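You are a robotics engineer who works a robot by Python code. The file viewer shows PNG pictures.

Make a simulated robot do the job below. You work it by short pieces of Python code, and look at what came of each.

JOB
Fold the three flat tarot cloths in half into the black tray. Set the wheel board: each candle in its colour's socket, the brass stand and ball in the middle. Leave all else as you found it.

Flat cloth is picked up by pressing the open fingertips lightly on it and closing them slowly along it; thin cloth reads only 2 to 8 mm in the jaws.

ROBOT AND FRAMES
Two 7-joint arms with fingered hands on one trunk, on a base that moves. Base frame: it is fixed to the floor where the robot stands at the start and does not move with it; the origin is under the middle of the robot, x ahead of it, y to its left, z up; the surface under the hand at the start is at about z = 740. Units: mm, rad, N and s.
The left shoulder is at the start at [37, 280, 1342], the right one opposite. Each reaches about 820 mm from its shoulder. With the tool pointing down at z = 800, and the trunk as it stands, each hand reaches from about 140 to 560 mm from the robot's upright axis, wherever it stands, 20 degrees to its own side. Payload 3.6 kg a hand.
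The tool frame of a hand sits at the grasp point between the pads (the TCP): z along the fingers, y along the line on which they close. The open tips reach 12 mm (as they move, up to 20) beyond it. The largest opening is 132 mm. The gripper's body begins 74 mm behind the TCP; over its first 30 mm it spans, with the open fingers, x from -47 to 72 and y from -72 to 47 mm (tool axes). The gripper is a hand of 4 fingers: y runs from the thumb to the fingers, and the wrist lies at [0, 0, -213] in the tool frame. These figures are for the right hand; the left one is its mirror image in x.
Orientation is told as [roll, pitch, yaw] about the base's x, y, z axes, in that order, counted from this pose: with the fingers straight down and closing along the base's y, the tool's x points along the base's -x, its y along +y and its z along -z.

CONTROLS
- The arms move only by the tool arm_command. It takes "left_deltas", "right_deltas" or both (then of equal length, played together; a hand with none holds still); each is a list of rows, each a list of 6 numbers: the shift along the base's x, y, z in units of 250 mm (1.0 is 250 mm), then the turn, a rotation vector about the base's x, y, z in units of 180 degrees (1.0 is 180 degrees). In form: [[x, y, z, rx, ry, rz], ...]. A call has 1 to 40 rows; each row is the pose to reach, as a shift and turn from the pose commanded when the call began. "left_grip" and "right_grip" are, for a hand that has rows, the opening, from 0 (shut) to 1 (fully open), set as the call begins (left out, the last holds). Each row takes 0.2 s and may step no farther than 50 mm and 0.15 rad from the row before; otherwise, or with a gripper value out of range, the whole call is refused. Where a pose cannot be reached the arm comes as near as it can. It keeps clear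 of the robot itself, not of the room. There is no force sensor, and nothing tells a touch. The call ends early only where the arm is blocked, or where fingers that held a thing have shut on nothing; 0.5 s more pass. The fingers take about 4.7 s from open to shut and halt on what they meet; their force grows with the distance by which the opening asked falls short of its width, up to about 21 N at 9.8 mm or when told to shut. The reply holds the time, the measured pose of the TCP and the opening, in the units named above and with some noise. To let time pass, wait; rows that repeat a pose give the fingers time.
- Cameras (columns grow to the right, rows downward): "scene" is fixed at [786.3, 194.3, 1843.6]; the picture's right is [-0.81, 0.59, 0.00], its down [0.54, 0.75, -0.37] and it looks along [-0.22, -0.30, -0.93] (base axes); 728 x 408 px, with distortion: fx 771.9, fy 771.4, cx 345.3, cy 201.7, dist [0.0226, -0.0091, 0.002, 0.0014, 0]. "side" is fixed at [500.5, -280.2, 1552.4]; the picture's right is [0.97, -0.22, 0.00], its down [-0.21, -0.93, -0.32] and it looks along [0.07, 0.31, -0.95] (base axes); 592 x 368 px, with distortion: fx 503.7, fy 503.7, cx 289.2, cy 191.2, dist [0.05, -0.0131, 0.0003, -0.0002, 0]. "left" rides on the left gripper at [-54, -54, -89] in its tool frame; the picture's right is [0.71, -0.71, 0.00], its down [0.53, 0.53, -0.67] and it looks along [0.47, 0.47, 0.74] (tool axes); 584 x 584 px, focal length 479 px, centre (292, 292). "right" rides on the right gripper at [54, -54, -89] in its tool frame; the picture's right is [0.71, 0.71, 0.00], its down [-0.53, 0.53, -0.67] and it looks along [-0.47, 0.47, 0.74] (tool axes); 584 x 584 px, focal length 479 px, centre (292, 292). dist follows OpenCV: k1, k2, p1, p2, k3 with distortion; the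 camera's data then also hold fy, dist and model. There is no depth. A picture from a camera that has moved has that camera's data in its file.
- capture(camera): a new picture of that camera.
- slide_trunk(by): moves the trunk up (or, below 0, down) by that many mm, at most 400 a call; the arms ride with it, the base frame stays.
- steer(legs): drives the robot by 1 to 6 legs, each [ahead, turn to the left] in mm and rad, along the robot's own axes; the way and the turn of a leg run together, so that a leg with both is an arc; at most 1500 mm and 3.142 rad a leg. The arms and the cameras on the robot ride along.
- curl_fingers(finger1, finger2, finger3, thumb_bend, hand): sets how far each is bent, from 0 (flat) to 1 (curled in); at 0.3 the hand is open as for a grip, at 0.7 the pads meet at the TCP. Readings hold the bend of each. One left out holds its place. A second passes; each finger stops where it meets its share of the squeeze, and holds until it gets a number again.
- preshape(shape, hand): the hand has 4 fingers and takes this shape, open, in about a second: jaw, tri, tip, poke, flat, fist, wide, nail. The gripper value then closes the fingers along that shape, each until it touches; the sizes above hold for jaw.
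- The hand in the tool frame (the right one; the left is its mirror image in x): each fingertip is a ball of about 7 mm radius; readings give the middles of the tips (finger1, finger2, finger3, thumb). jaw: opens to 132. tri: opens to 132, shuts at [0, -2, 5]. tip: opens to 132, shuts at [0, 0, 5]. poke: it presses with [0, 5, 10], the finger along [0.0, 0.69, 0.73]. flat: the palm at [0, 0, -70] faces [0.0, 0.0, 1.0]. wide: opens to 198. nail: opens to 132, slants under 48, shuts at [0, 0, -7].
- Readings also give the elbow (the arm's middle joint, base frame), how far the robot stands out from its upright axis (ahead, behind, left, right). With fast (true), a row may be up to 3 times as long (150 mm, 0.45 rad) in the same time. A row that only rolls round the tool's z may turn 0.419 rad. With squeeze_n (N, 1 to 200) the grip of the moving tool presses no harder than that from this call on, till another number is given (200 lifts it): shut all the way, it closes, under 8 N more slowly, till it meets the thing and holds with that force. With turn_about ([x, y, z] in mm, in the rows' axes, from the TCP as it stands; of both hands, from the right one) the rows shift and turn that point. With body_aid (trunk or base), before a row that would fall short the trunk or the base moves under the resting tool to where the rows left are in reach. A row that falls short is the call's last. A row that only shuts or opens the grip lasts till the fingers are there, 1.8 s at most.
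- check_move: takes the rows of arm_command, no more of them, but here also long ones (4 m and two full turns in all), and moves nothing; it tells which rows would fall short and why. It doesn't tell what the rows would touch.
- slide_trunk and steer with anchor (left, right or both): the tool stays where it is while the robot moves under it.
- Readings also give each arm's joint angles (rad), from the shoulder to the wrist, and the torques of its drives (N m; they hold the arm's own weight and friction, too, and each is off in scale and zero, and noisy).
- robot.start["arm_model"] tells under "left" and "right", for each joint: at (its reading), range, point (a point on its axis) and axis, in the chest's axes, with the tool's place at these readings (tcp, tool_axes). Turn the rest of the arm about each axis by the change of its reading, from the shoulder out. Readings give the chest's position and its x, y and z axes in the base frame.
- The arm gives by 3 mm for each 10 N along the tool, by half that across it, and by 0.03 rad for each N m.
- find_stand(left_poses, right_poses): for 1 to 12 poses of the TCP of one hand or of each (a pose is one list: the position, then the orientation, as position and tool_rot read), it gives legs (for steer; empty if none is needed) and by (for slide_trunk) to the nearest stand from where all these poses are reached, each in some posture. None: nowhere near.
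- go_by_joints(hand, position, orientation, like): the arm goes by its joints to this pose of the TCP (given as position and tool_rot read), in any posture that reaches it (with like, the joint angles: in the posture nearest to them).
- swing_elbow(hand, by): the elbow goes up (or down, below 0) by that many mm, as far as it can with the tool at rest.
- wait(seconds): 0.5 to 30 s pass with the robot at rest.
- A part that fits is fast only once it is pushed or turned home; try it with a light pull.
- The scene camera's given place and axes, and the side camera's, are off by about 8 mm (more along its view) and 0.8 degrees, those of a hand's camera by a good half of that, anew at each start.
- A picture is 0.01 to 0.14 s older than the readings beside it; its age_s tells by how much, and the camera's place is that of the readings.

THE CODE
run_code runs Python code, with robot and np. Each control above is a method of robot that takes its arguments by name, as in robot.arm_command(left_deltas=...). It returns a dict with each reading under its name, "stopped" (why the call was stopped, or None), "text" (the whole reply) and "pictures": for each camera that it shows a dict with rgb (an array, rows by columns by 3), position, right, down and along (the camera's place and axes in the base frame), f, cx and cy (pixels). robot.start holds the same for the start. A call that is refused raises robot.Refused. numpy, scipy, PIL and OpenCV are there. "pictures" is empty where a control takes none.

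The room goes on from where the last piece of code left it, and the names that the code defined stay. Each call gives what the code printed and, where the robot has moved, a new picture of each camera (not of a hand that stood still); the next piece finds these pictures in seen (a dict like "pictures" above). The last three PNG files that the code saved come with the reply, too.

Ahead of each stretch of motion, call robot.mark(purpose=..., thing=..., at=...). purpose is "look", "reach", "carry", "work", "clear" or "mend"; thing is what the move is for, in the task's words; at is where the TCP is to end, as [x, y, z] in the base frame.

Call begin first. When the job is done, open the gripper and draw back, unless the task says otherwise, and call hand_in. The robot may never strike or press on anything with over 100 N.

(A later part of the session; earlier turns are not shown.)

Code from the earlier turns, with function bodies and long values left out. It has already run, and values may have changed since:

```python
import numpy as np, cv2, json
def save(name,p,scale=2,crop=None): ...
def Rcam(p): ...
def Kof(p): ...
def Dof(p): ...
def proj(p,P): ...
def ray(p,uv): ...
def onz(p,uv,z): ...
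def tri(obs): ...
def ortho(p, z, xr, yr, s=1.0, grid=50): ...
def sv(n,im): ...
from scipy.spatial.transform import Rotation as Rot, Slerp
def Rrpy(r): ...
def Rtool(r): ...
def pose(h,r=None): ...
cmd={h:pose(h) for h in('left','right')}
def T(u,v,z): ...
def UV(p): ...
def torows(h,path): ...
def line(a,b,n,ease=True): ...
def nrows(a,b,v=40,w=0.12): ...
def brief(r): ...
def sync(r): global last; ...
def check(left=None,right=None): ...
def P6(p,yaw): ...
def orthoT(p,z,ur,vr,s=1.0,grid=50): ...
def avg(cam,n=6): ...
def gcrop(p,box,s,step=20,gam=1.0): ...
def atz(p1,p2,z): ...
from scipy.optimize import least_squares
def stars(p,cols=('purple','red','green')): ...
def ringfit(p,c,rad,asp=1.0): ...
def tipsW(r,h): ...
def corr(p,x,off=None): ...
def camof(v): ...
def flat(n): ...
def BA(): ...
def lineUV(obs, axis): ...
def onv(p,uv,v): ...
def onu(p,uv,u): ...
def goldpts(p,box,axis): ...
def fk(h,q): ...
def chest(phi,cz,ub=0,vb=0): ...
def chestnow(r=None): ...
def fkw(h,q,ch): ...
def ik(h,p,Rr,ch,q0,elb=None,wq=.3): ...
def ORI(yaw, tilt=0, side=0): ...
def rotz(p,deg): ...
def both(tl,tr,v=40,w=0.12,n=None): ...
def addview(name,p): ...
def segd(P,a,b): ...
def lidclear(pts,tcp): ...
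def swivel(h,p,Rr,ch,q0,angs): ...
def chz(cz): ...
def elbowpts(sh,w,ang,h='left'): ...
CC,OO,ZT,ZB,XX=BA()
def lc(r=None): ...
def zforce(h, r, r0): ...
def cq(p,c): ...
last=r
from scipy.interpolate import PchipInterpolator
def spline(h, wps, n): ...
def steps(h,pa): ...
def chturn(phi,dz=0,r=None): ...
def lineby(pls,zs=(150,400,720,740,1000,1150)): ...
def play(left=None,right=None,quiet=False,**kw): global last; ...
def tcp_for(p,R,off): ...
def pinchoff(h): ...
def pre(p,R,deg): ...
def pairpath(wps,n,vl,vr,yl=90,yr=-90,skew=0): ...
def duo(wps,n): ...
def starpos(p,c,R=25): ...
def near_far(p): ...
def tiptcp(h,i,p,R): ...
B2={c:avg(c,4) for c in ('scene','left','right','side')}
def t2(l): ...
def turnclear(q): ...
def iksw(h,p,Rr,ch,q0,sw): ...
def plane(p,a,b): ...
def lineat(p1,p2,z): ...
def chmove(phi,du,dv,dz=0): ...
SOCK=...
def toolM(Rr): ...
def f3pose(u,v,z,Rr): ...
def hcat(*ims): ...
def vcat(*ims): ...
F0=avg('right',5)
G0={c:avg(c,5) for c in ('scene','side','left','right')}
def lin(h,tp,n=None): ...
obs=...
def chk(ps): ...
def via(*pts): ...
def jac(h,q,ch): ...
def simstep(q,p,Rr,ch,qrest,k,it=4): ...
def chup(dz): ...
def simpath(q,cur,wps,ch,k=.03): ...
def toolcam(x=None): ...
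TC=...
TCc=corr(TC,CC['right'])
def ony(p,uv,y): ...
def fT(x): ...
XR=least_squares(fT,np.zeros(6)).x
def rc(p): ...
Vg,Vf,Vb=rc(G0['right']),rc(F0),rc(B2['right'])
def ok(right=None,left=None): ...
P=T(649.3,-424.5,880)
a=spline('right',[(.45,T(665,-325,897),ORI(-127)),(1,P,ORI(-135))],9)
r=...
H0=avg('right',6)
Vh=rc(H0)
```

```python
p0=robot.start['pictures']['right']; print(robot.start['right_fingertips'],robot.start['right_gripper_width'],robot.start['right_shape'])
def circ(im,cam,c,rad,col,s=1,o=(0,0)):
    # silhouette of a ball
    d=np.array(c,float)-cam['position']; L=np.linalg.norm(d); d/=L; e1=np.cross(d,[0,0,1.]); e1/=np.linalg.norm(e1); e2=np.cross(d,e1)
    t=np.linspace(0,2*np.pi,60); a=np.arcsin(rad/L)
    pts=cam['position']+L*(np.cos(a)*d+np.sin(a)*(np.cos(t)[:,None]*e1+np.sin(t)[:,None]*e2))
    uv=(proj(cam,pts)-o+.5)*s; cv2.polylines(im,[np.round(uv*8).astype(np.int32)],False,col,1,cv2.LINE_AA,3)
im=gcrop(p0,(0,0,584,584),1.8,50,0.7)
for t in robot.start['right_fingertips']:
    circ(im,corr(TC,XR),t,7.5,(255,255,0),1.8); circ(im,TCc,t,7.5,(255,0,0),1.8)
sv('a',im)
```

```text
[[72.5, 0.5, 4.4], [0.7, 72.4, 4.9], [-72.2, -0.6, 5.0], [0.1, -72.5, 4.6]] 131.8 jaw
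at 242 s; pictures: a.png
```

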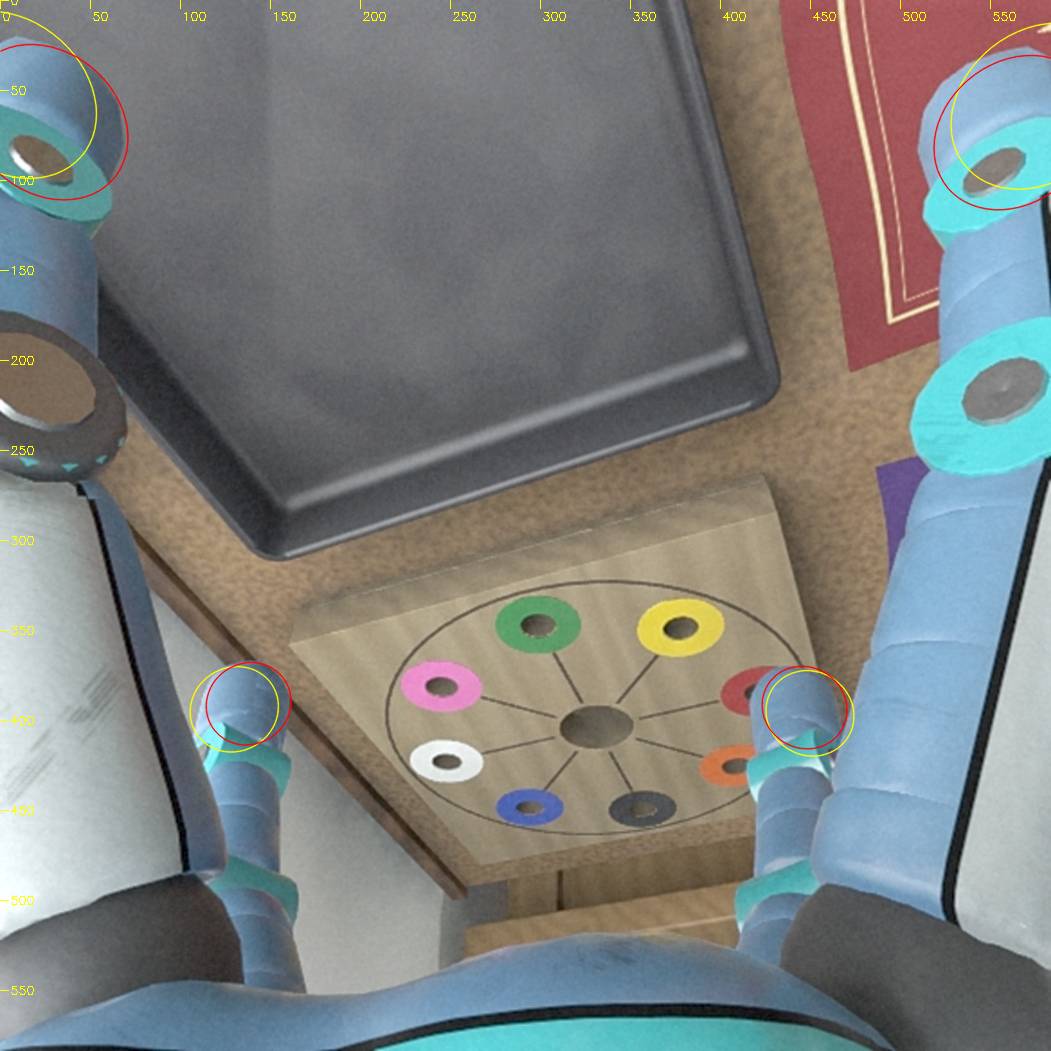

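```python
print(UV(cmd['right'][0]), last['t'])
sil=[((0,-73,5),[(68,85),(55,45),(10,21)]),((73,0,5),[(510,80),(525,45),(565,26)]),((-73,0,5),[(138,368),(160,388),(114,385)]),((0,73,5),[(438,370),(416.5,392),(461,385)]),
     ((-26.1,0,5),[(223,294),(252,322)]),((0,26.1,5),[(355,296),(326,324)]),((0,-26.1,5),[(244,212),(209,178)]),((26.1,0,5),[(333,212),(366,246)])]
def fS(x):
    cam=corr(TC,x[:6]); o=[]
    for i,(c,pp) in enumerate(sil):
        c=np.array(c,float)
        if i>=4: c[:2]*=x[7]
        d=c-cam['position']; L=np.linalg.norm(d); rr=ray(cam,pp)
        o+=list((np.arccos(rr@d/L)*L-x[6])/.6)
    return np.r_[o,(x[:3]-CC['right'][:3])/.003,x[3:5]/2.5,(x[5]+5.8)/2,(x[7]-1)/.03]
s=least_squares(fS,np.r_[CC['right'],7.5,1]); XR=s.x[:6]; print(s.x, (s.fun[:20]*.6).round(1))
Vg,Vf,Vb,Vh=rc(G0['right']),rc(F0),rc(B2['right']),rc(H0)
for k,px in dict(ktip=(291,215.5),wtip=(290.3,328),btip=(419.5,329),ksh=(291.5,203),yhole=(407,114),khole=(293,112)).items():
    print(k,t2([(Vh,px),(Vg,obs[k][0])]))
TCr=corr(TC,XR); print(proj(TCr,[(0,0,5),(0,0,-5),(0,0,45),(0,0,80),(0,0,90)]))
```

```text
[ 649.3 -424.5  880. ] 242.0
[-0.003 -0.001  0.007  0.853 -0.503 -7.027  7.667  1.003] [ 0.3 -0.3  0.2 -0.  -0.2  0.  -0.4  0.2 -0.4 -0.3  0.3 -0.7  0.4  0.1  0.1 -0.1  0.1  0.6  0.1 -0.1]
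ktip (array([ 649.6, -428.4,  844.7]), array([0.2, 0.2]))
wtip (array([ 649.3, -479.1,  845.1]), array([0.3, 0.3]))
btip (array([ 699.4, -479.3,  845. ]), array([0.1, 0.1]))
ksh (array([ 649.8, -427.7,  838.1]), array([0.1, 0.1]))
yhole (array([ 699.7, -426.8,  764.9]), array([0.5, 0.5]))
khole (array([ 649.5, -425.7,  766.2]), array([0.7, 0.7]))
[[288.55  273.118]
 [288.181 298.411]
 [289.675 195.863]
 [290.36  148.831]
 [290.521 137.751]]
at 242 s; pictures: none, as the robot has not moved
```

```python
Rtc=np.array([TC['right'],TC['down'],TC['along']])
def toolof(p):
    Mx=np.array([p['right'],p['down'],p['along']]).T@Rtc
    return np.array(p['position'])-Mx@TC['position'],Mx
tp,Mx=toolof(H0); off=tp-cmd['right'][0]; print('told-cmd',UV(off),Mx[:,2])
g=T(649.8,-427.5,829)-off*[1,1,0]
a=spline('right',[(.35,g+[0,0,33],ORI(-135)),(1,g,ORI(-135))],5)
if ok(a):
    r=play(right=a,quiet=True); H1=avg('right',4)
    sv('a',gcrop(H1,(170,60,410,380),3,20,0.7))
    print(UV(toolof(H1)[0]),r['right_gripper_width'])
```

```text
told-cmd [ 0.028 -2.217  0.416] [ 0.     0.002 -1.   ]
[ 649.766 -427.238  829.496] 34.3
at 243 s; pictures: scene, right, side, a.png
```

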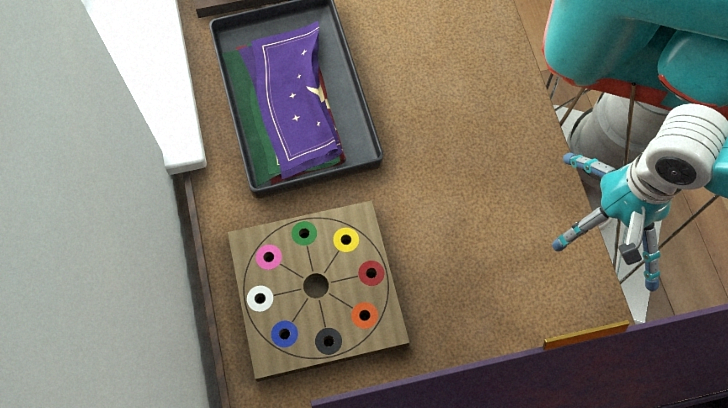

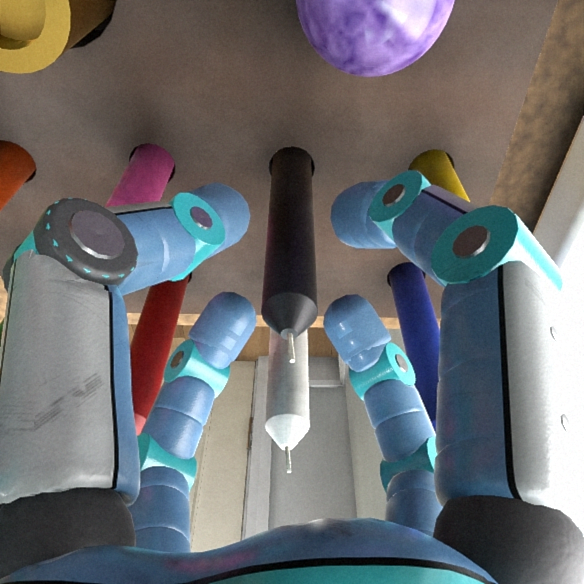

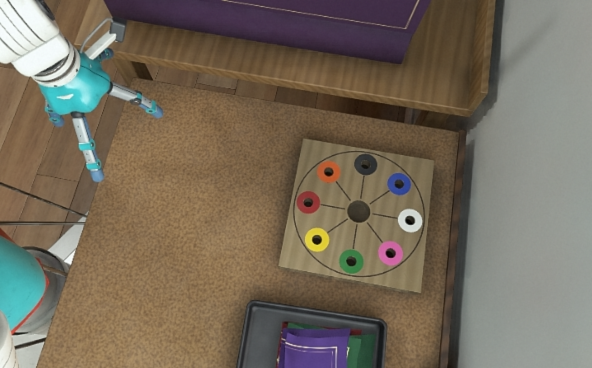

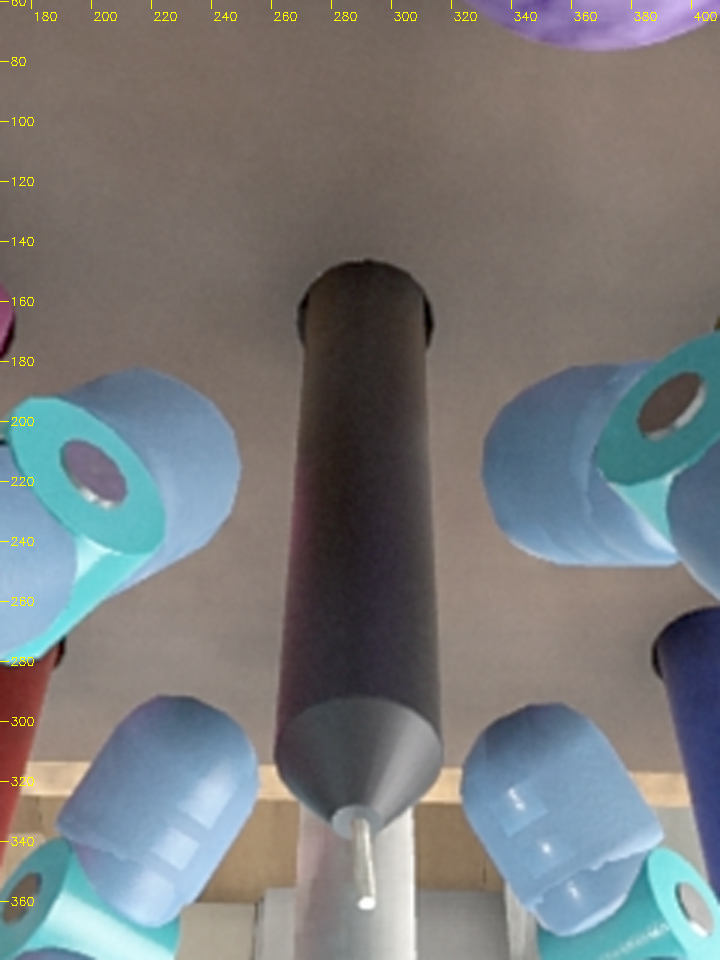

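```python
V1=rc(H1)
print(t2([(Vh,(291.5,203)),(V1,(289,311))]),t2([(Vh,(291,215.5)),(V1,(288,333.5))]),t2([(Vh,(293,112)),(V1,(291.3,166))]))
r0=last
r=play(right=[cmd['right']],right_grip=0.0,squeeze_n=10,quiet=True)
print(r['t'],r['right_gripper_width'],r['right_fingertips'],r['right_bend'],r['text'][-150:])
H2=avg('right',4); sv('a',gcrop(H2,(170,60,410,380),3,20,0.7))
```

```text
(array([ 650. , -426.9,  839.4]), array([0.1, 0.1])) (array([ 649.8, -426.8,  847. ]), array([0., 0.])) (array([ 650.2, -424.5,  768.7]), array([0., 0.]))
245.3 7.8 [[10.1, -0.3, 4.9], [0.0, 13.9, 5.1], [-11.5, -0.3, 5.4], [-0.1, -9.3, 4.9]] [0.68, 0.67, 0.67, 0.68] 260.0, 340.0, 800.0]
chest position: [22.1, -19.4, 1077.9]
chest axes: [[0.7983, 0.5992, -0.0601], [-0.6003, 0.7998, 0.0001], [0.0481, 0.036, 0.9982]]
at 245 s; pictures: scene, right, side, a.png
```

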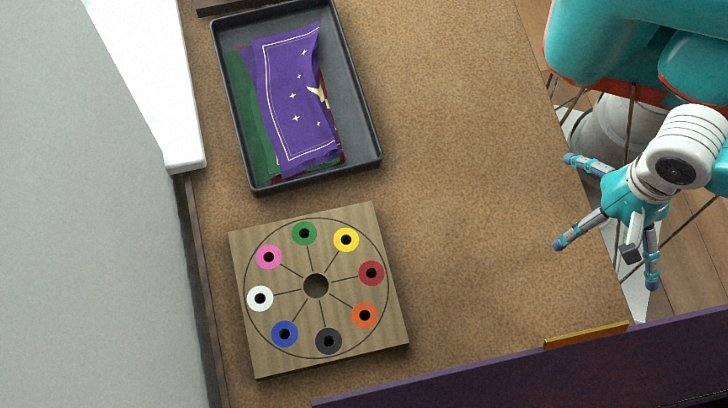

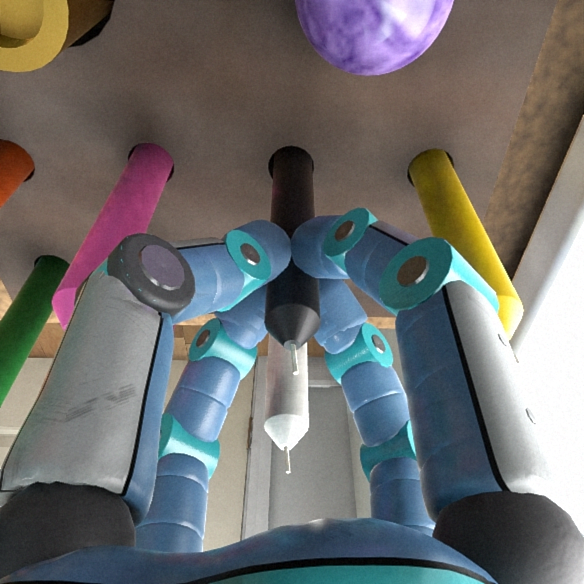

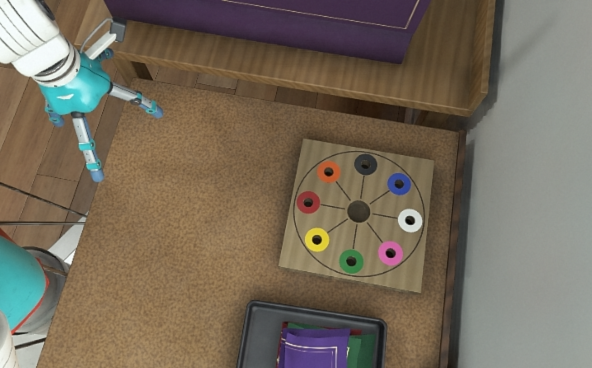

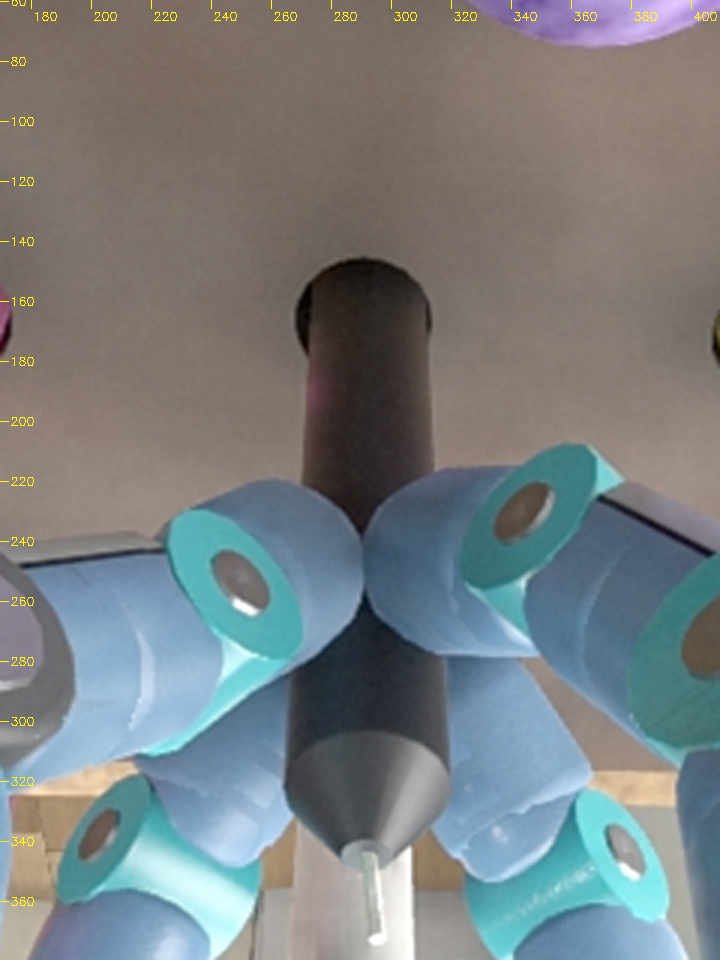

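```python
p,Rr=cmd['right']
a=line(cmd['right'],(p+T(0.3,-2.0,48),Rr),5)
robot.mark(purpose="carry",thing="black candle to the black socket",at=list(map(float,T(*SOCK['black'],830))))
if ok(a):
    r=play(right=a); print(r['right_fingertips'])
H3=avg('right',6); sv('a',gcrop(H3,(170,40,410,380),3,20,0.6))
```

```text
t 246.8 stopped None base [13.1, -25.7, 0.643] chest [22.1, -19.5, 1077.9]
  left [320.3, 104.7, 889.9] uv [255.852 219.304 889.9  ] [-0.124, 0.01, 1.389] w 130.7 elb [162.9, 360.2, 1172.1]
  right [436.0, -644.8, 876.8] uv [ 649.566 -428.868  876.8  ] [-0.002, 0.002, -2.753] w 7.8 elb [250.1, -487.0, 1247.9]
[[10.1, -0.3, 4.9], [0.0, 13.9, 5.1], [-11.5, -0.3, 5.4], [-0.1, -9.3, 4.9]]
at 247 s; pictures: scene, right, side, a.png
```

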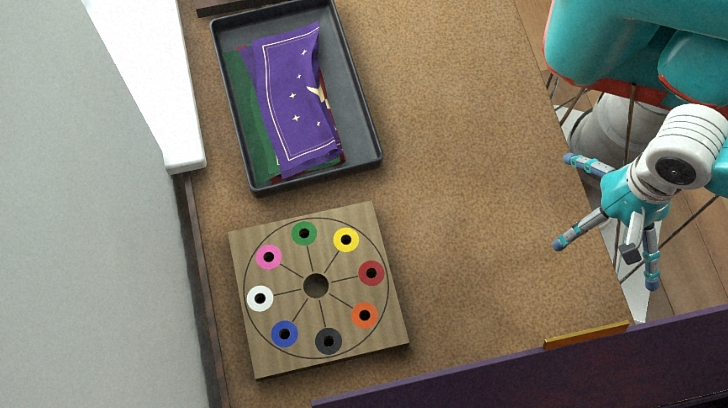

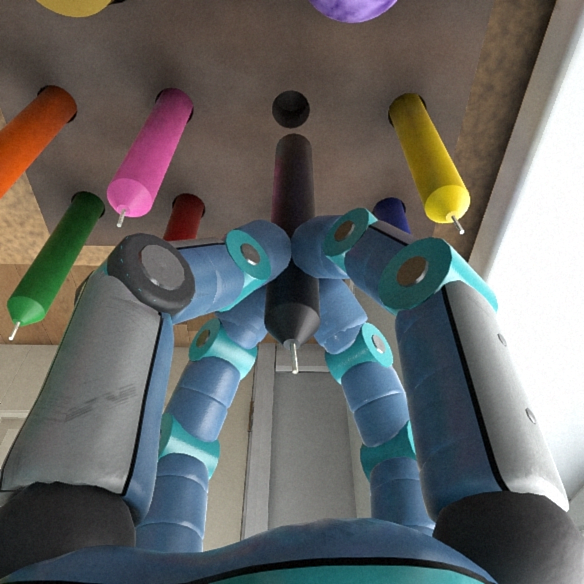

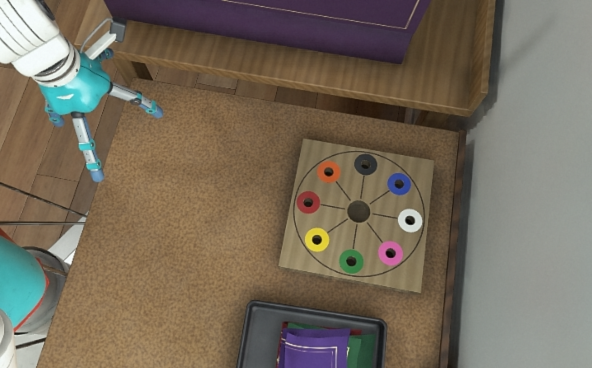

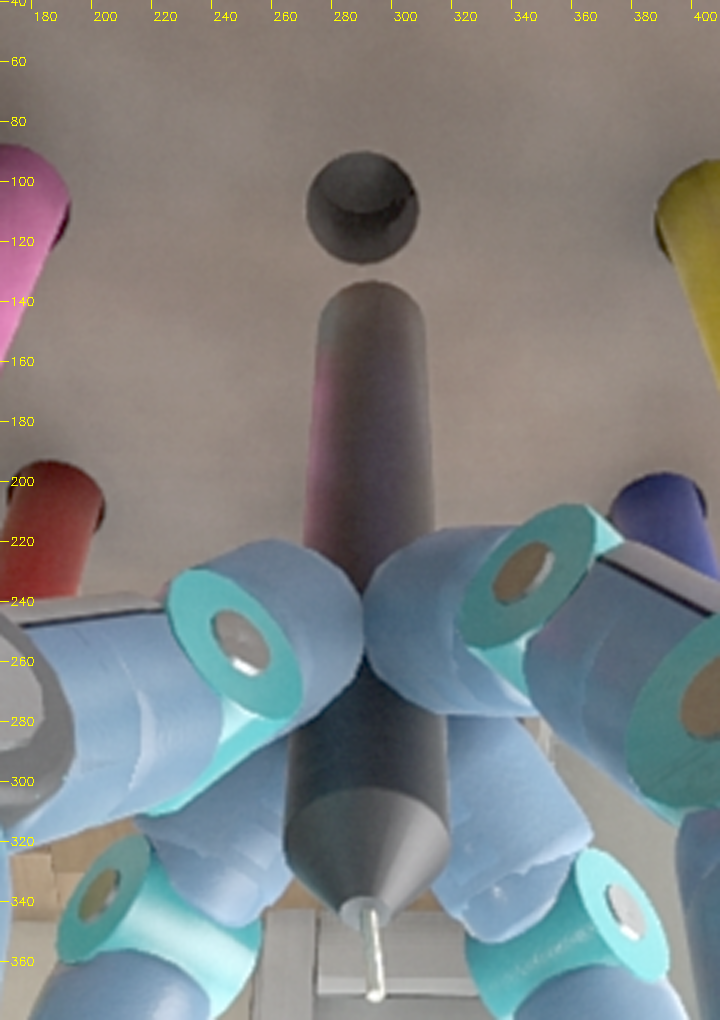

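```python
V3=rc(H3)
for z in (765,767,769):
    A=np.ravel(onz(V3,(290.5,127.5),z)); N=np.ravel(onz(V3,(290.5,90),z)); d=ray(V3,(290.5,110.5))[0]; c=V3['position']
    t=np.linalg.norm((A-c)[:2])/np.linalg.norm(d[:2]); print(z,'floor',(c+t*d)[2].round(1),'dia',np.linalg.norm(A-N).round(2),np.linalg.norm(onz(V3,(271.7,109),z)-onz(V3,(309.3,109),z)).round(2),UV((A+N)/2))
def ring(c,ax,r,n=72):
    ax=np.array(ax,float)/np.linalg.norm(ax); e1=np.cross(ax,[1,0.3,0]); e1/=np.linalg.norm(e1); e2=np.cross(ax,e1); t=np.linspace(0,2*np.pi,n)
    return np.array(c)+r*(np.cos(t)[:,None]*e1+np.sin(t)[:,None]*e2)
def ext(cam,c,ax,r):
    uv=proj(cam,ring(c,ax,r,360)); return uv[:,0].min(),uv[:,0].max(),uv[:,1].min()
def fitcandle(bot,sh,zs=None,L=None,rad=7.0,szs=.7):
    # bot, sh: (left, right, near-edge row) of the bottom and the shoulder ring
    def f(x):
        b,s=x[:3],x[3:6]; ax=b-s
        o=np.r_[(np.array(ext(TCr,b,ax,rad))-bot)/.4,(np.array(ext(TCr,s,ax,rad))-sh)/.4]
        if zs is not None: o=np.r_[o,(s[2]-zs)/szs]
        if L is not None: o=np.r_[o,(np.linalg.norm(ax)-L)/.3]
        return o
    s=least_squares(f,[0,0,80,0,0,-10.]); b,sh_=s.x[:3],s.x[3:]; ax=(b-sh_)/np.linalg.norm(b-sh_)
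    print('bottom',b.round(2),'shoulder',sh_.round(2),'L',np.linalg.norm(b-sh_).round(1),'tilt',np.degrees(np.arccos(ax[2])).round(1),'res',s.fun.round(1))
    return b,ax
for rad in (6.9,7,7.1): fitcandle((275.7,311.3,133.5),(264,319.3,302.5),-9.9,None,rad)
```

```text
765 floor 745.4 dia 16.11 16.17 [ 649.969 -426.796  765.   ]
767 floor 747.5 dia 15.96 16.01 [ 649.984 -426.037  767.   ]
769 floor 749.7 dia 15.8 15.86 [ 649.999 -425.278  769.   ]
bottom [-0.07  1.79 81.37] shoulder [-1.96  3.24 -9.78] L 91.2 tilt 1.5 res [ 0.  -0.   0.  -0.2  0.2  0.   0.2]
bottom [-0.97  2.69 84.02] shoulder [-2.36  3.65 -9.34] L 93.4 tilt 1.0 res [ 0.  -0.   0.  -0.7  0.7  0.1  0.8]
bottom [-1.86  3.59 86.66] shoulder [-2.76  4.05 -8.89] L 95.6 tilt 0.6 res [ 0.1 -0.1  0.  -1.3  1.3  0.1  1.4]
at 247 s; pictures: none, as the robot has not moved
```

```python
LC=92.0; RC=6.92
def carry(nm,zend=862,yaw=-45,um=680,n=24,du=0,dv=0):
    u0,v0,z0=UV(cmd['right'][0]); u1,v1=SOCK[nm]; u1+=du; v1+=dv
    return spline('right',[(.09,T(u0+3,v0+18,904),ORI(-135)),(.3,T(um,-270,908),ORI(-116)),(.6,T(um,-30,902),ORI(-82)),(.88,T(u1+2,v1-25,884),ORI(yaw-3)),(1,T(u1,v1,zend),ORI(yaw))],n)
a=carry('black',du=-1,dv=-1.5); print(steps('right',a)); print([UV(p).round().tolist() for p,_ in a[:6]])
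if ok(a) and steps('right',a)[0]<49.5:
    r=play(right=a); print(r['right_joint angles'])
    J0=avg('right',6); sv('a',gcrop(J0,(190,40,390,260),4.5,20,0.7))
```

```text
(np.float64(53.9), 0.104)
[[651.0, -424.0, 888.0], [652.0, -418.0, 898.0], [653.0, -409.0, 904.0], [656.0, -393.0, 905.0], [662.0, -369.0, 907.0], [669.0, -338.0, 907.0]]
at 247 s; pictures: scene, side
```

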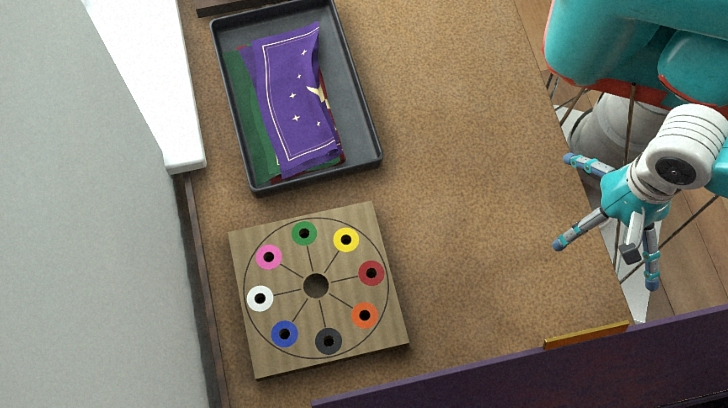

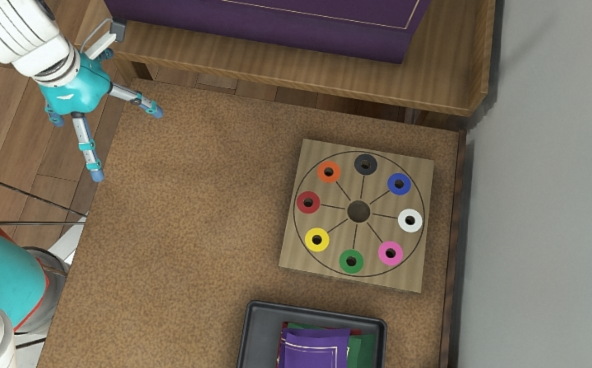

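```python
def flow(wps,vmax=45,acc=11,dec=9,h='right',start=None):
    # smooth path through (u,v,z,yaw) or (pos,rot) waypoints with an even, eased speed
    W=[start or cmd[h]]+[w if len(w)==2 else (T(*w[:3]),ORI(w[3])) for w in wps]
    P=np.array([w[0] for w in W]); s=np.r_[0,np.cumsum(np.maximum(np.linalg.norm(np.diff(P,axis=0),axis=1),1e-3))]
    f=PchipInterpolator(s,P); sl=Slerp(s,Rot.concatenate([w[1] for w in W]))
    x=np.linspace(0,s[-1],1500); Q=f(x); Rq=sl(x)
    dl=np.maximum(np.linalg.norm(np.diff(Q,axis=0),axis=1),(Rq[1:]*Rq[:-1].inv()).magnitude()*vmax/.12); l=np.r_[0,np.cumsum(dl)]
    lm=(l[1:]+l[:-1])/2; v=np.minimum(vmax,np.minimum(np.sqrt(2*acc*lm+16),np.sqrt(2*dec*(l[-1]-lm)+9))); t=np.r_[0,np.cumsum(dl/v)]
    n=int(np.ceil(t[-1])); xs=np.interp(np.arange(1,n+1)/n*t[-1],t,x); xs[-1]=s[-1]
    return [(f(a),sl(a)) for a in xs]
def go(a,**kw):
    st=steps('right',a); assert st[0]<=50 and st[1]<=.15 and len(a)<=40,(st,len(a))
    assert ok(a)
    return play(right=a,**kw)
u1,v1=SOCK['black']
a=flow([(652,-412,902,-135),(680,-270,908,-116),(680,-30,902,-82),(u1+2,v1-28,884,-48),(u1-1,v1-1.5,862,-45)])
print(len(a),steps('right',a),[UV(p).round().tolist() for p,_ in a[:5]])
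r=go(a); print(r['right_joint angles'])
J0=avg('right',6); sv('a',gcrop(J0,(190,40,390,260),4.5,20,0.7))
```

```text
20 (np.float64(44.6), 0.111) [[650.0, -424.0, 886.0], [652.0, -413.0, 902.0], [657.0, -385.0, 905.0], [667.0, -344.0, 907.0], [676.0, -301.0, 908.0]]
t 251.4 stopped None base [13.1, -25.7, 0.643] chest [22.5, -19.0, 1077.7]
  left [320.7, 105.1, 889.8] uv [256.068 219.826 889.8  ] [-0.124, 0.012, 1.389] w 130.7 elb [162.9, 360.2, 1172.1]
  right [687.6, -7.9, 860.9] uv [638.283 255.834 860.9  ] [0.0, -0.002, -1.18] w 7.8 elb [530.8, -252.8, 1067.9]
[1.208, 1.079, -1.002, 1.309, 1.484, -1.607, 0.712]
at 251 s; pictures: scene, right, side, a.png
```

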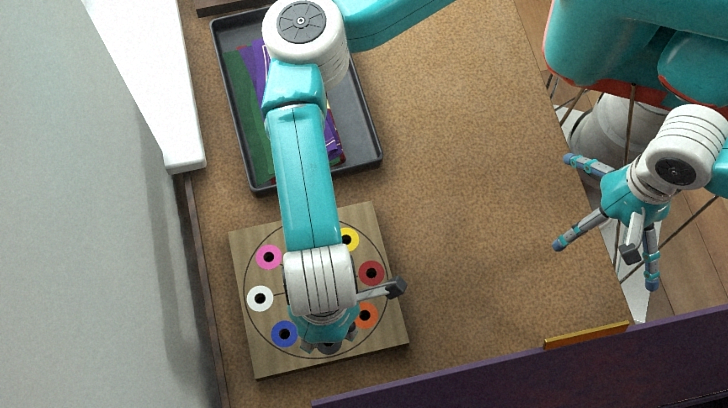

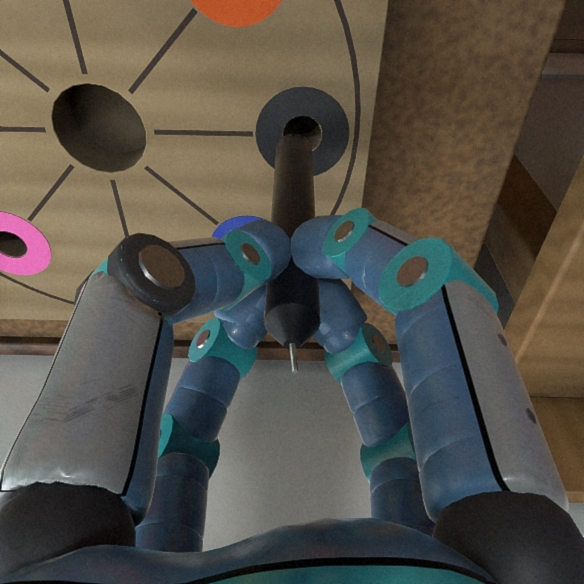

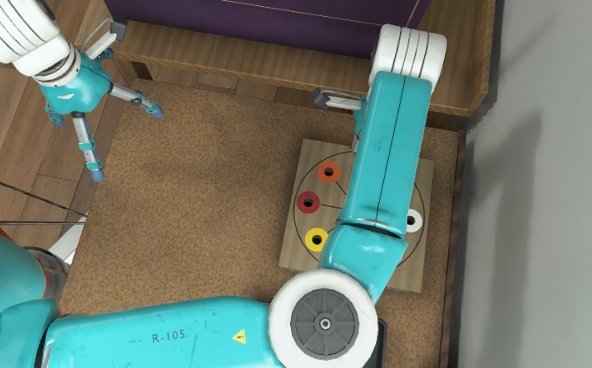

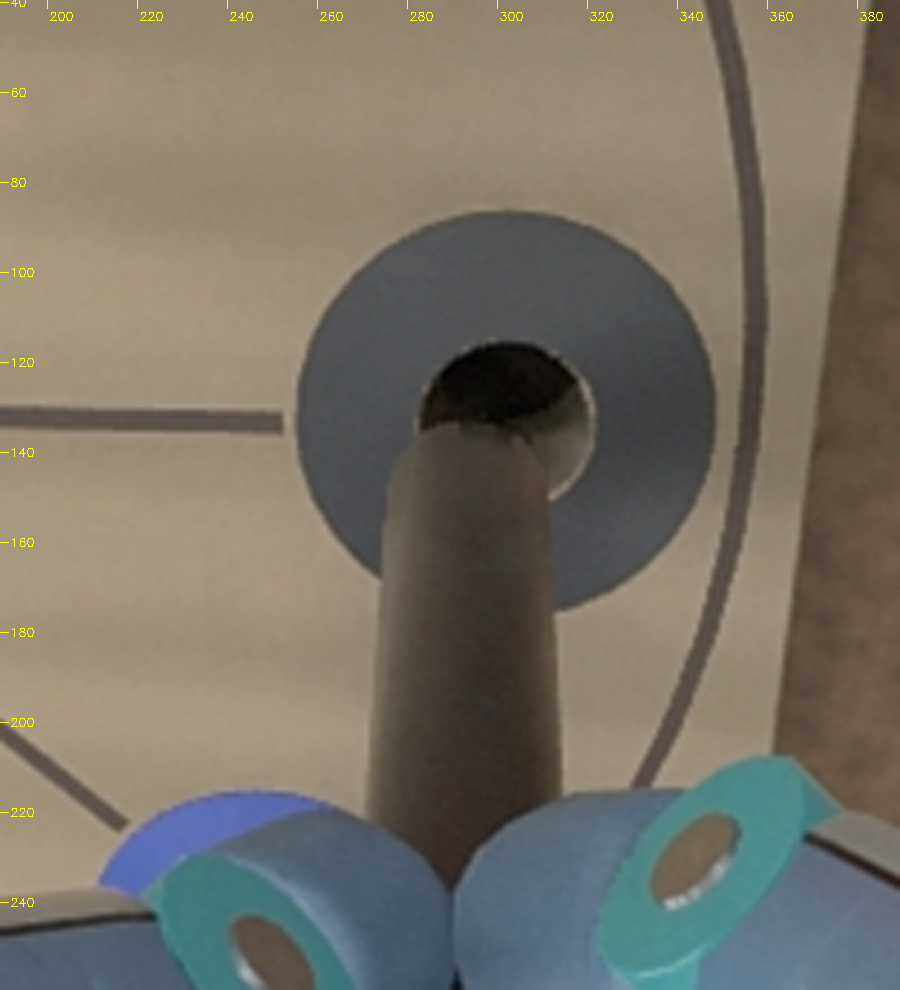

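```python
from scipy.ndimage import map_coordinates, gaussian_filter
HM=np.zeros((584,584),np.uint8)
cv2.fillPoly(HM,[np.array([(0,480),(70,275),(120,225),(225,218),(262,212),(266,125),(320,125),(322,208),(360,198),(450,230),(505,295),(584,480),(584,584),(0,584)])],1)
def edgepts(p,cam,c,r,mask,w=5,n=72,thr=4):
    im=gaussian_filter(p['rgb'].astype(float),(.7,.7,0)); t=np.linspace(0,2*np.pi,n,endpoint=False); e=np.c_[np.cos(t),np.sin(t),0*t]
    A=proj(cam,c+r*e); Bq=proj(cam,c+(r+.1)*e); out=[]
    for a,b in zip(A,Bq):
        if not(w+2<a[0]<581-w and w+2<a[1]<581-w): continue
        d=(b-a)/np.linalg.norm(b-a); s=np.arange(-w,w+.01,.25); q=a+s[:,None]*d
        if mask[q[:,1].round().astype(int),q[:,0].round().astype(int)].any(): continue
        v=np.stack([map_coordinates(im[...,k],[q[:,1],q[:,0]],order=1) for k in range(3)],1); g=gaussian_filter(np.linalg.norm(np.gradient(v,axis=0),axis=1),1.5)*4
        i=g.argmax()
        if g[i]<thr or i<3 or i>len(s)-4: continue
        out.append(a+d*(s[i-3:i+4]@g[i-3:i+4]/g[i-3:i+4].sum()))
    return np.array(out).reshape(-1,2)
C_=np.array(SOCK['stand']); RR=[19.0,17.5]
def fitboard(p,x0,skip=(),mask=None,free=False,show='a'):
    cam=rc(p); mask=HM if mask is None else mask; x=np.r_[x0,RR]
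    names=[k for k in SOCK if k not in skip]
    def cen(k,x):
        d=np.array(SOCK[k])-C_; c,s=np.cos(x[3]),np.sin(x[3]); return T(C_[0]+c*d[0]-s*d[1]+x[0],C_[1]+s*d[0]+c*d[1]+x[1],x[2])
    for w in (9,4,2.5):
        E={k:edgepts(p,cam,cen(k,x),x[5 if k=='stand' else 4],mask,w) for k in names}; E={k:e for k,e in E.items() if len(e)>5}
        def f(x):
            o=[np.linalg.norm(onz(cam,e,x[2])-cen(k,x),axis=1)-x[5 if k=='stand' else 4] for k,e in E.items()]
            return np.r_[np.concatenate(o),(x[4:]-RR)*(0.01 if free else 1),x[3]*20]
        s=least_squares(f,x,loss='cauchy',f_scale=.25); x=s.x
    print('board',x.round(3),{k:len(e) for k,e in E.items()},'med',np.median(np.abs(s.fun)).round(2))
    if show:
        im=gcrop(p,(0,0,584,400),1.7,0,.7)
        for k,e in E.items():
            for q in e: cv2.circle(im,tuple(((q+.5)*1.7).round().astype(int).tolist()),1,(0,255,255),-1)
        sv(show,im)
    return x,{k:cen(k,x) for k in SOCK},E
xb,SC,E=fitboard(J0,[0,0,768,0],free=True)
tp,Mx=toolof(J0); print('tcp',UV(tp),'cmd',UV(cmd['right'][0]))
b,ax=fitcandle((275,311.3,133),(264,319.3,302.5),-9.9,LC,RC)
print('bottom',UV(tp+Mx@b),'axis',UV(Mx@ax),'socket',UV(SC['black']),'own ring',UV(onz(rc(J0),E['black'],xb[2]).mean(0)))
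```

```text
board [ -0.746   1.479 768.207  -0.     18.948  18.278] {'orange': 19, 'black': 54, 'pink': 37, 'stand': 72} med 0.08
tcp [639.611 255.515 861.488] cmd [639.4 257.1 862. ]
bottom [-0.27  1.79 82.11] shoulder [-1.95  3.24 -9.82] L 92.0 tilt 1.4 res [ 0.9 -0.9 -0.  -0.4  0.4  0.   0.1 -0.1]
bottom [641.06  256.558 779.379] axis [-0.024  0.001 -1.   ] socket [639.655 260.079 768.207] own ring [634.194 261.555 768.207]
at 251 s; pictures: a.png
```

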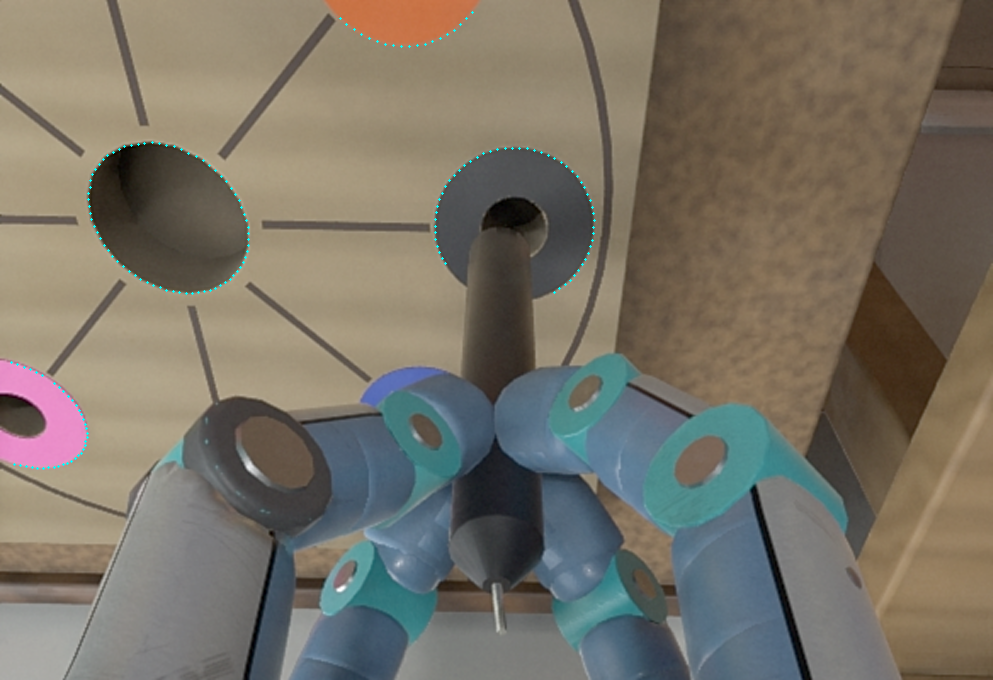

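```python
RR=[18.95,18.28]
def offs(p,nm,b,skip=(),show=None,mask=None):
    global xb
    xb,SC,E=fitboard(p,xb[:4],skip=skip,show=show,mask=mask); tp,Mx=toolof(p); d=SC[nm]-(tp+Mx@b)
    print('need (u,v,z)',UV(d).round(2),'told-cmd',UV(tp-cmd['right'][0]).round(2)); return d
d=SC['black']-(tp+Mx@b); p,Rr=cmd['right']
q=p+d*[1,1,0]+[0,0,d[2]+2.5]
r=go([(p+(q-p)*[.8,.8,.5],Rr),(q,Rr)],quiet=True)
J1=avg('right',6); d=offs(J1,'black',b); sv('a',gcrop(J1,(230,80,350,200),7,10,0.6))
```

```text
board [ -0.628   1.341 768.142  -0.     18.96   18.285] {'orange': 23, 'black': 55, 'pink': 31, 'stand': 72} med 0.07
need (u,v,z) [-0.1   0.89 -3.34] told-cmd [ 0.45 -2.62  0.26]
at 253 s; pictures: scene, right, side, a.png
```

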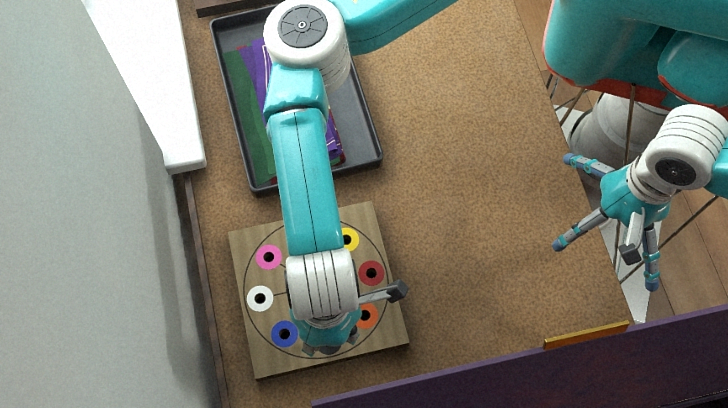

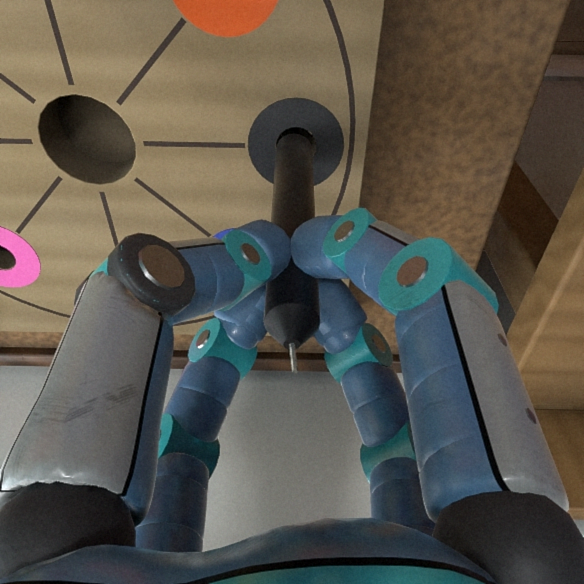

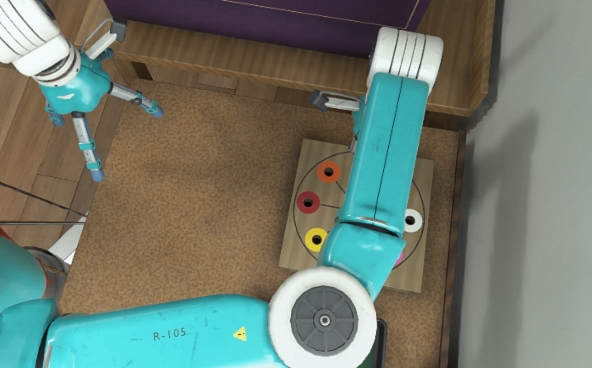

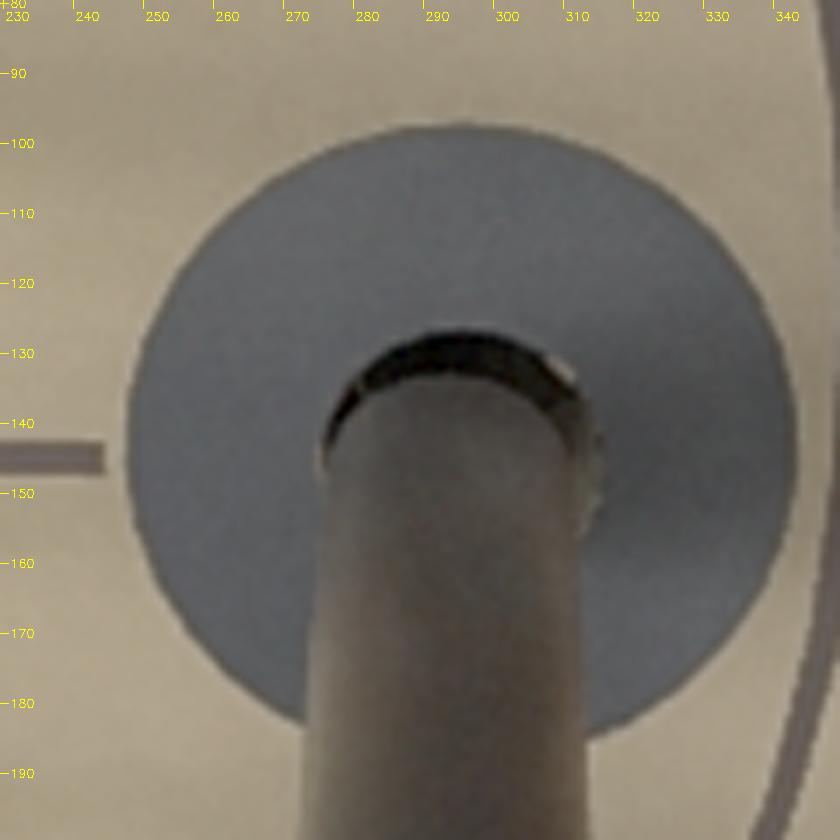

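```python
r0=last; p,Rr=cmd['right']; lat=d*[1,1,0]*1.2
a=[(p+lat+[0,0,-z],Rr) for z in (1,4,10,17,22.5)]
robot.mark(purpose="work",thing="black candle into its socket",at=list(map(float,a[-1][0])))
r=go(a,quiet=True); print('lag',r['right_position'][2]-cmd['right'][0][2],'F',zforce('right',r,r0),r['right_gripper_width'])
J2=avg('right',4); d2=offs(J2,'black',b); sv('a',gcrop(J2,(200,90,380,390),3.2,20,0.6))
```

```text
lag -0.22797402667447386 F [-0.195 -0.429 -0.036] 7.8
board [ -0.409   1.383 767.85   -0.001  19.007  18.312] {'orange': 29, 'black': 43, 'pink': 16, 'stand': 72} med 0.08
need (u,v,z) [ 0.21 -1.04 18.96] told-cmd [ 0.5  -1.68  0.17]
at 254 s; pictures: scene, right, side, a.png
```

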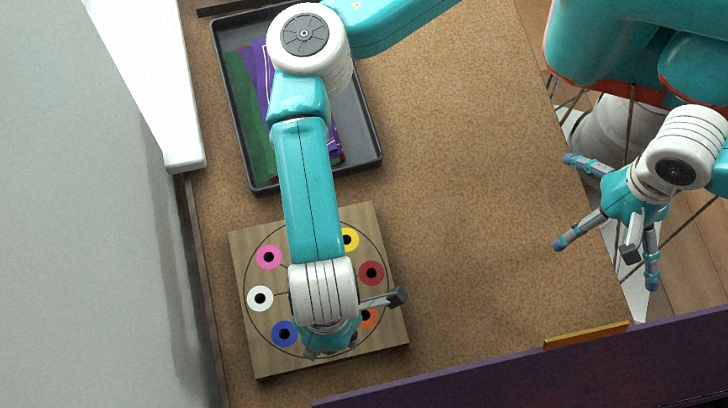

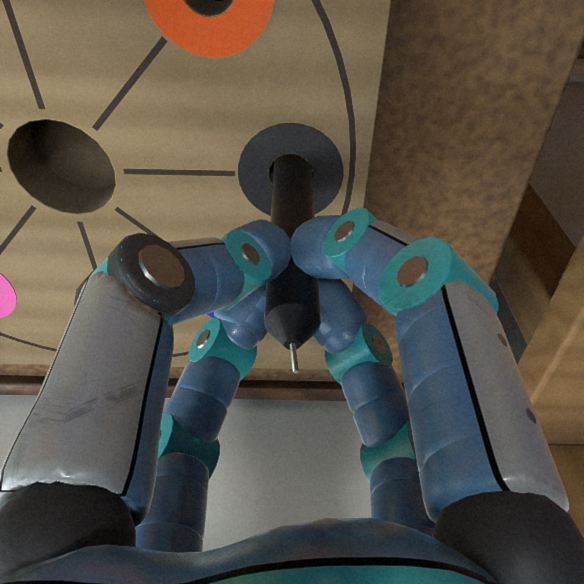

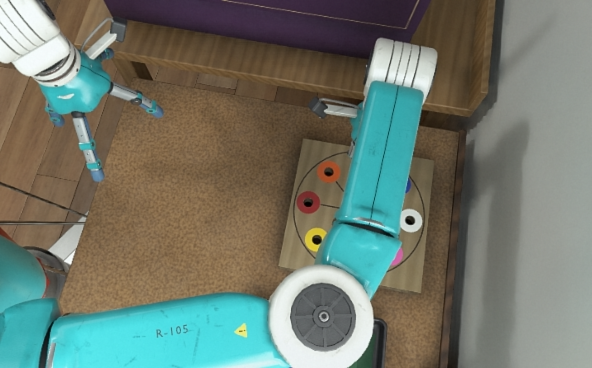

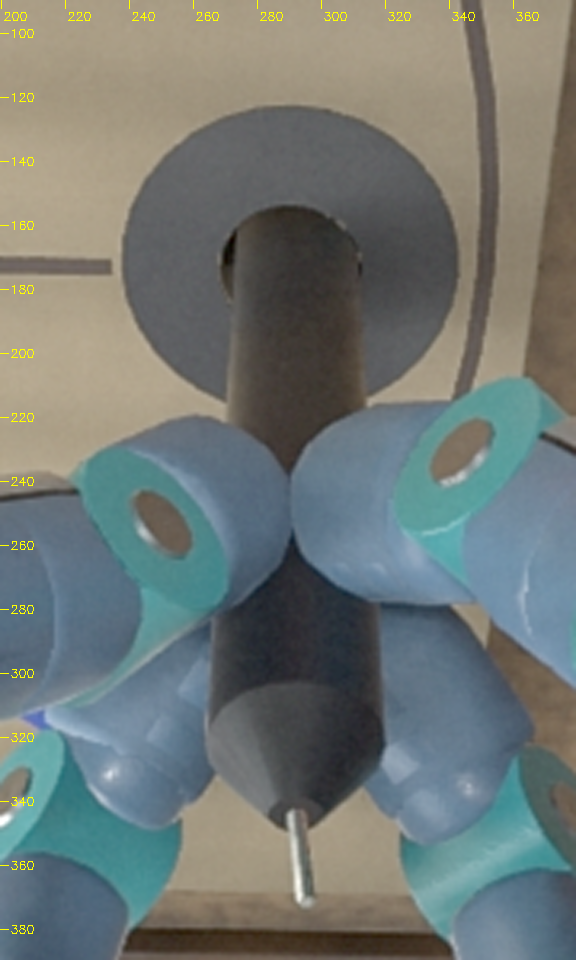

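```python
r0=last; p,Rr=cmd['right']
a=[(p+T(-.4,-.5,-z),Rr) for z in (2,4)]
r=go(a,quiet=True); print('lag',r['right_position'][2]-cmd['right'][0][2],'F',zforce('right',r,r0),r['right_gripper_width'])
J3=avg('right',4); d2=offs(J3,'black',b); sv('a',gcrop(J3,(200,90,380,390),3.2,20,0.6))
```

```text
lag 3.272025973325526 F [-1.075 -0.237  6.71 ] 8.2
board [ -0.542   1.401 768.011  -0.001  19.002  18.305] {'orange': 29, 'black': 40, 'pink': 17, 'stand': 72} med 0.08
need (u,v,z) [ 0.34 -0.67 19.47] told-cmd [ 0.59 -1.81  3.82]
at 255 s; pictures: scene, side, a.png
```

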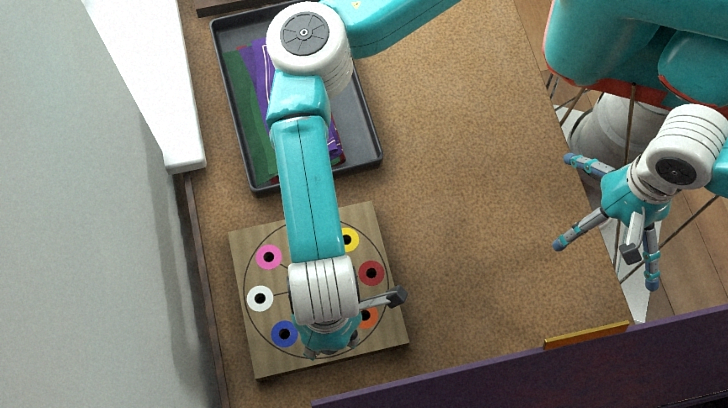

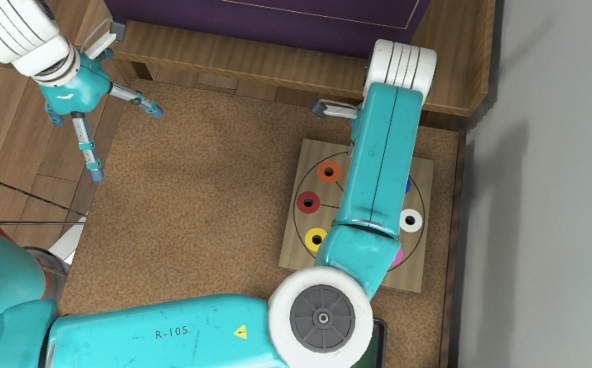

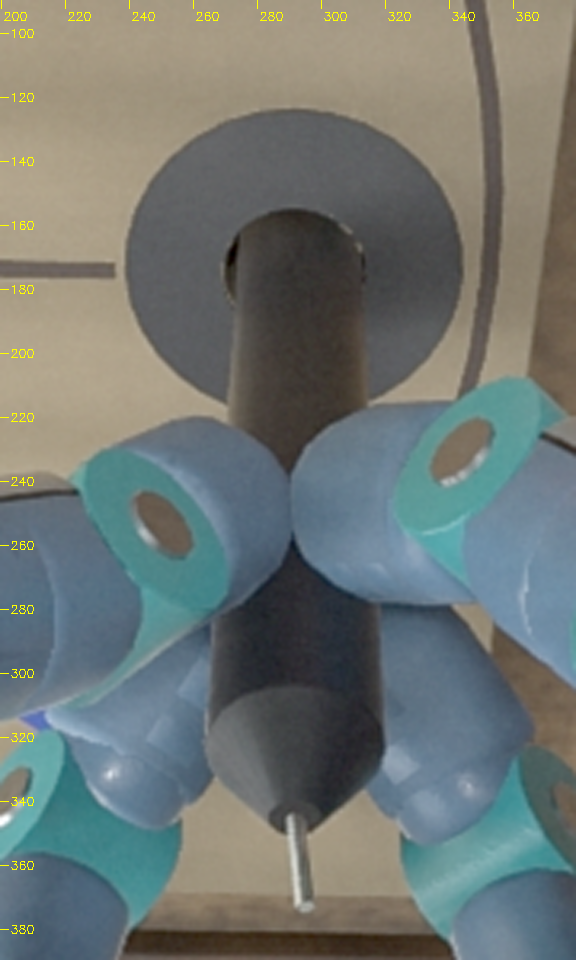

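```python
x0_,SC0,_=fitboard(J0,xb[:4],show=None); cam=rc(J0)
def ov(p,cam,box,s,items,gam=.5):
    im=gcrop(p,box,s,0,gam)
    for c,ax,r_,col in items:
        uv=(proj(cam,ring(c,ax,r_,48))-box[:2]+.5)*s
        for q in uv: cv2.circle(im,tuple(q.round().astype(int).tolist()),1,col,-1)
    return im
Z=[0,0,1]
sv('a',hcat(ov(J0,cam,(275,105,330,160),9,[(SC0['black']-[0,0,19.5],Z,8,(255,255,0)),(SC0['black'],Z,8,(0,255,255))]),
   ov(J0,cam,(40,70,160,185),4.3,[(SC0['stand']-[0,0,19.5],Z,18.3,(255,255,0))])))
```

```text
board [ -0.736   1.481 768.191   0.     18.949  18.287] {'orange': 19, 'black': 54, 'pink': 37, 'stand': 72} med 0.08
at 255 s; pictures: a.png
```

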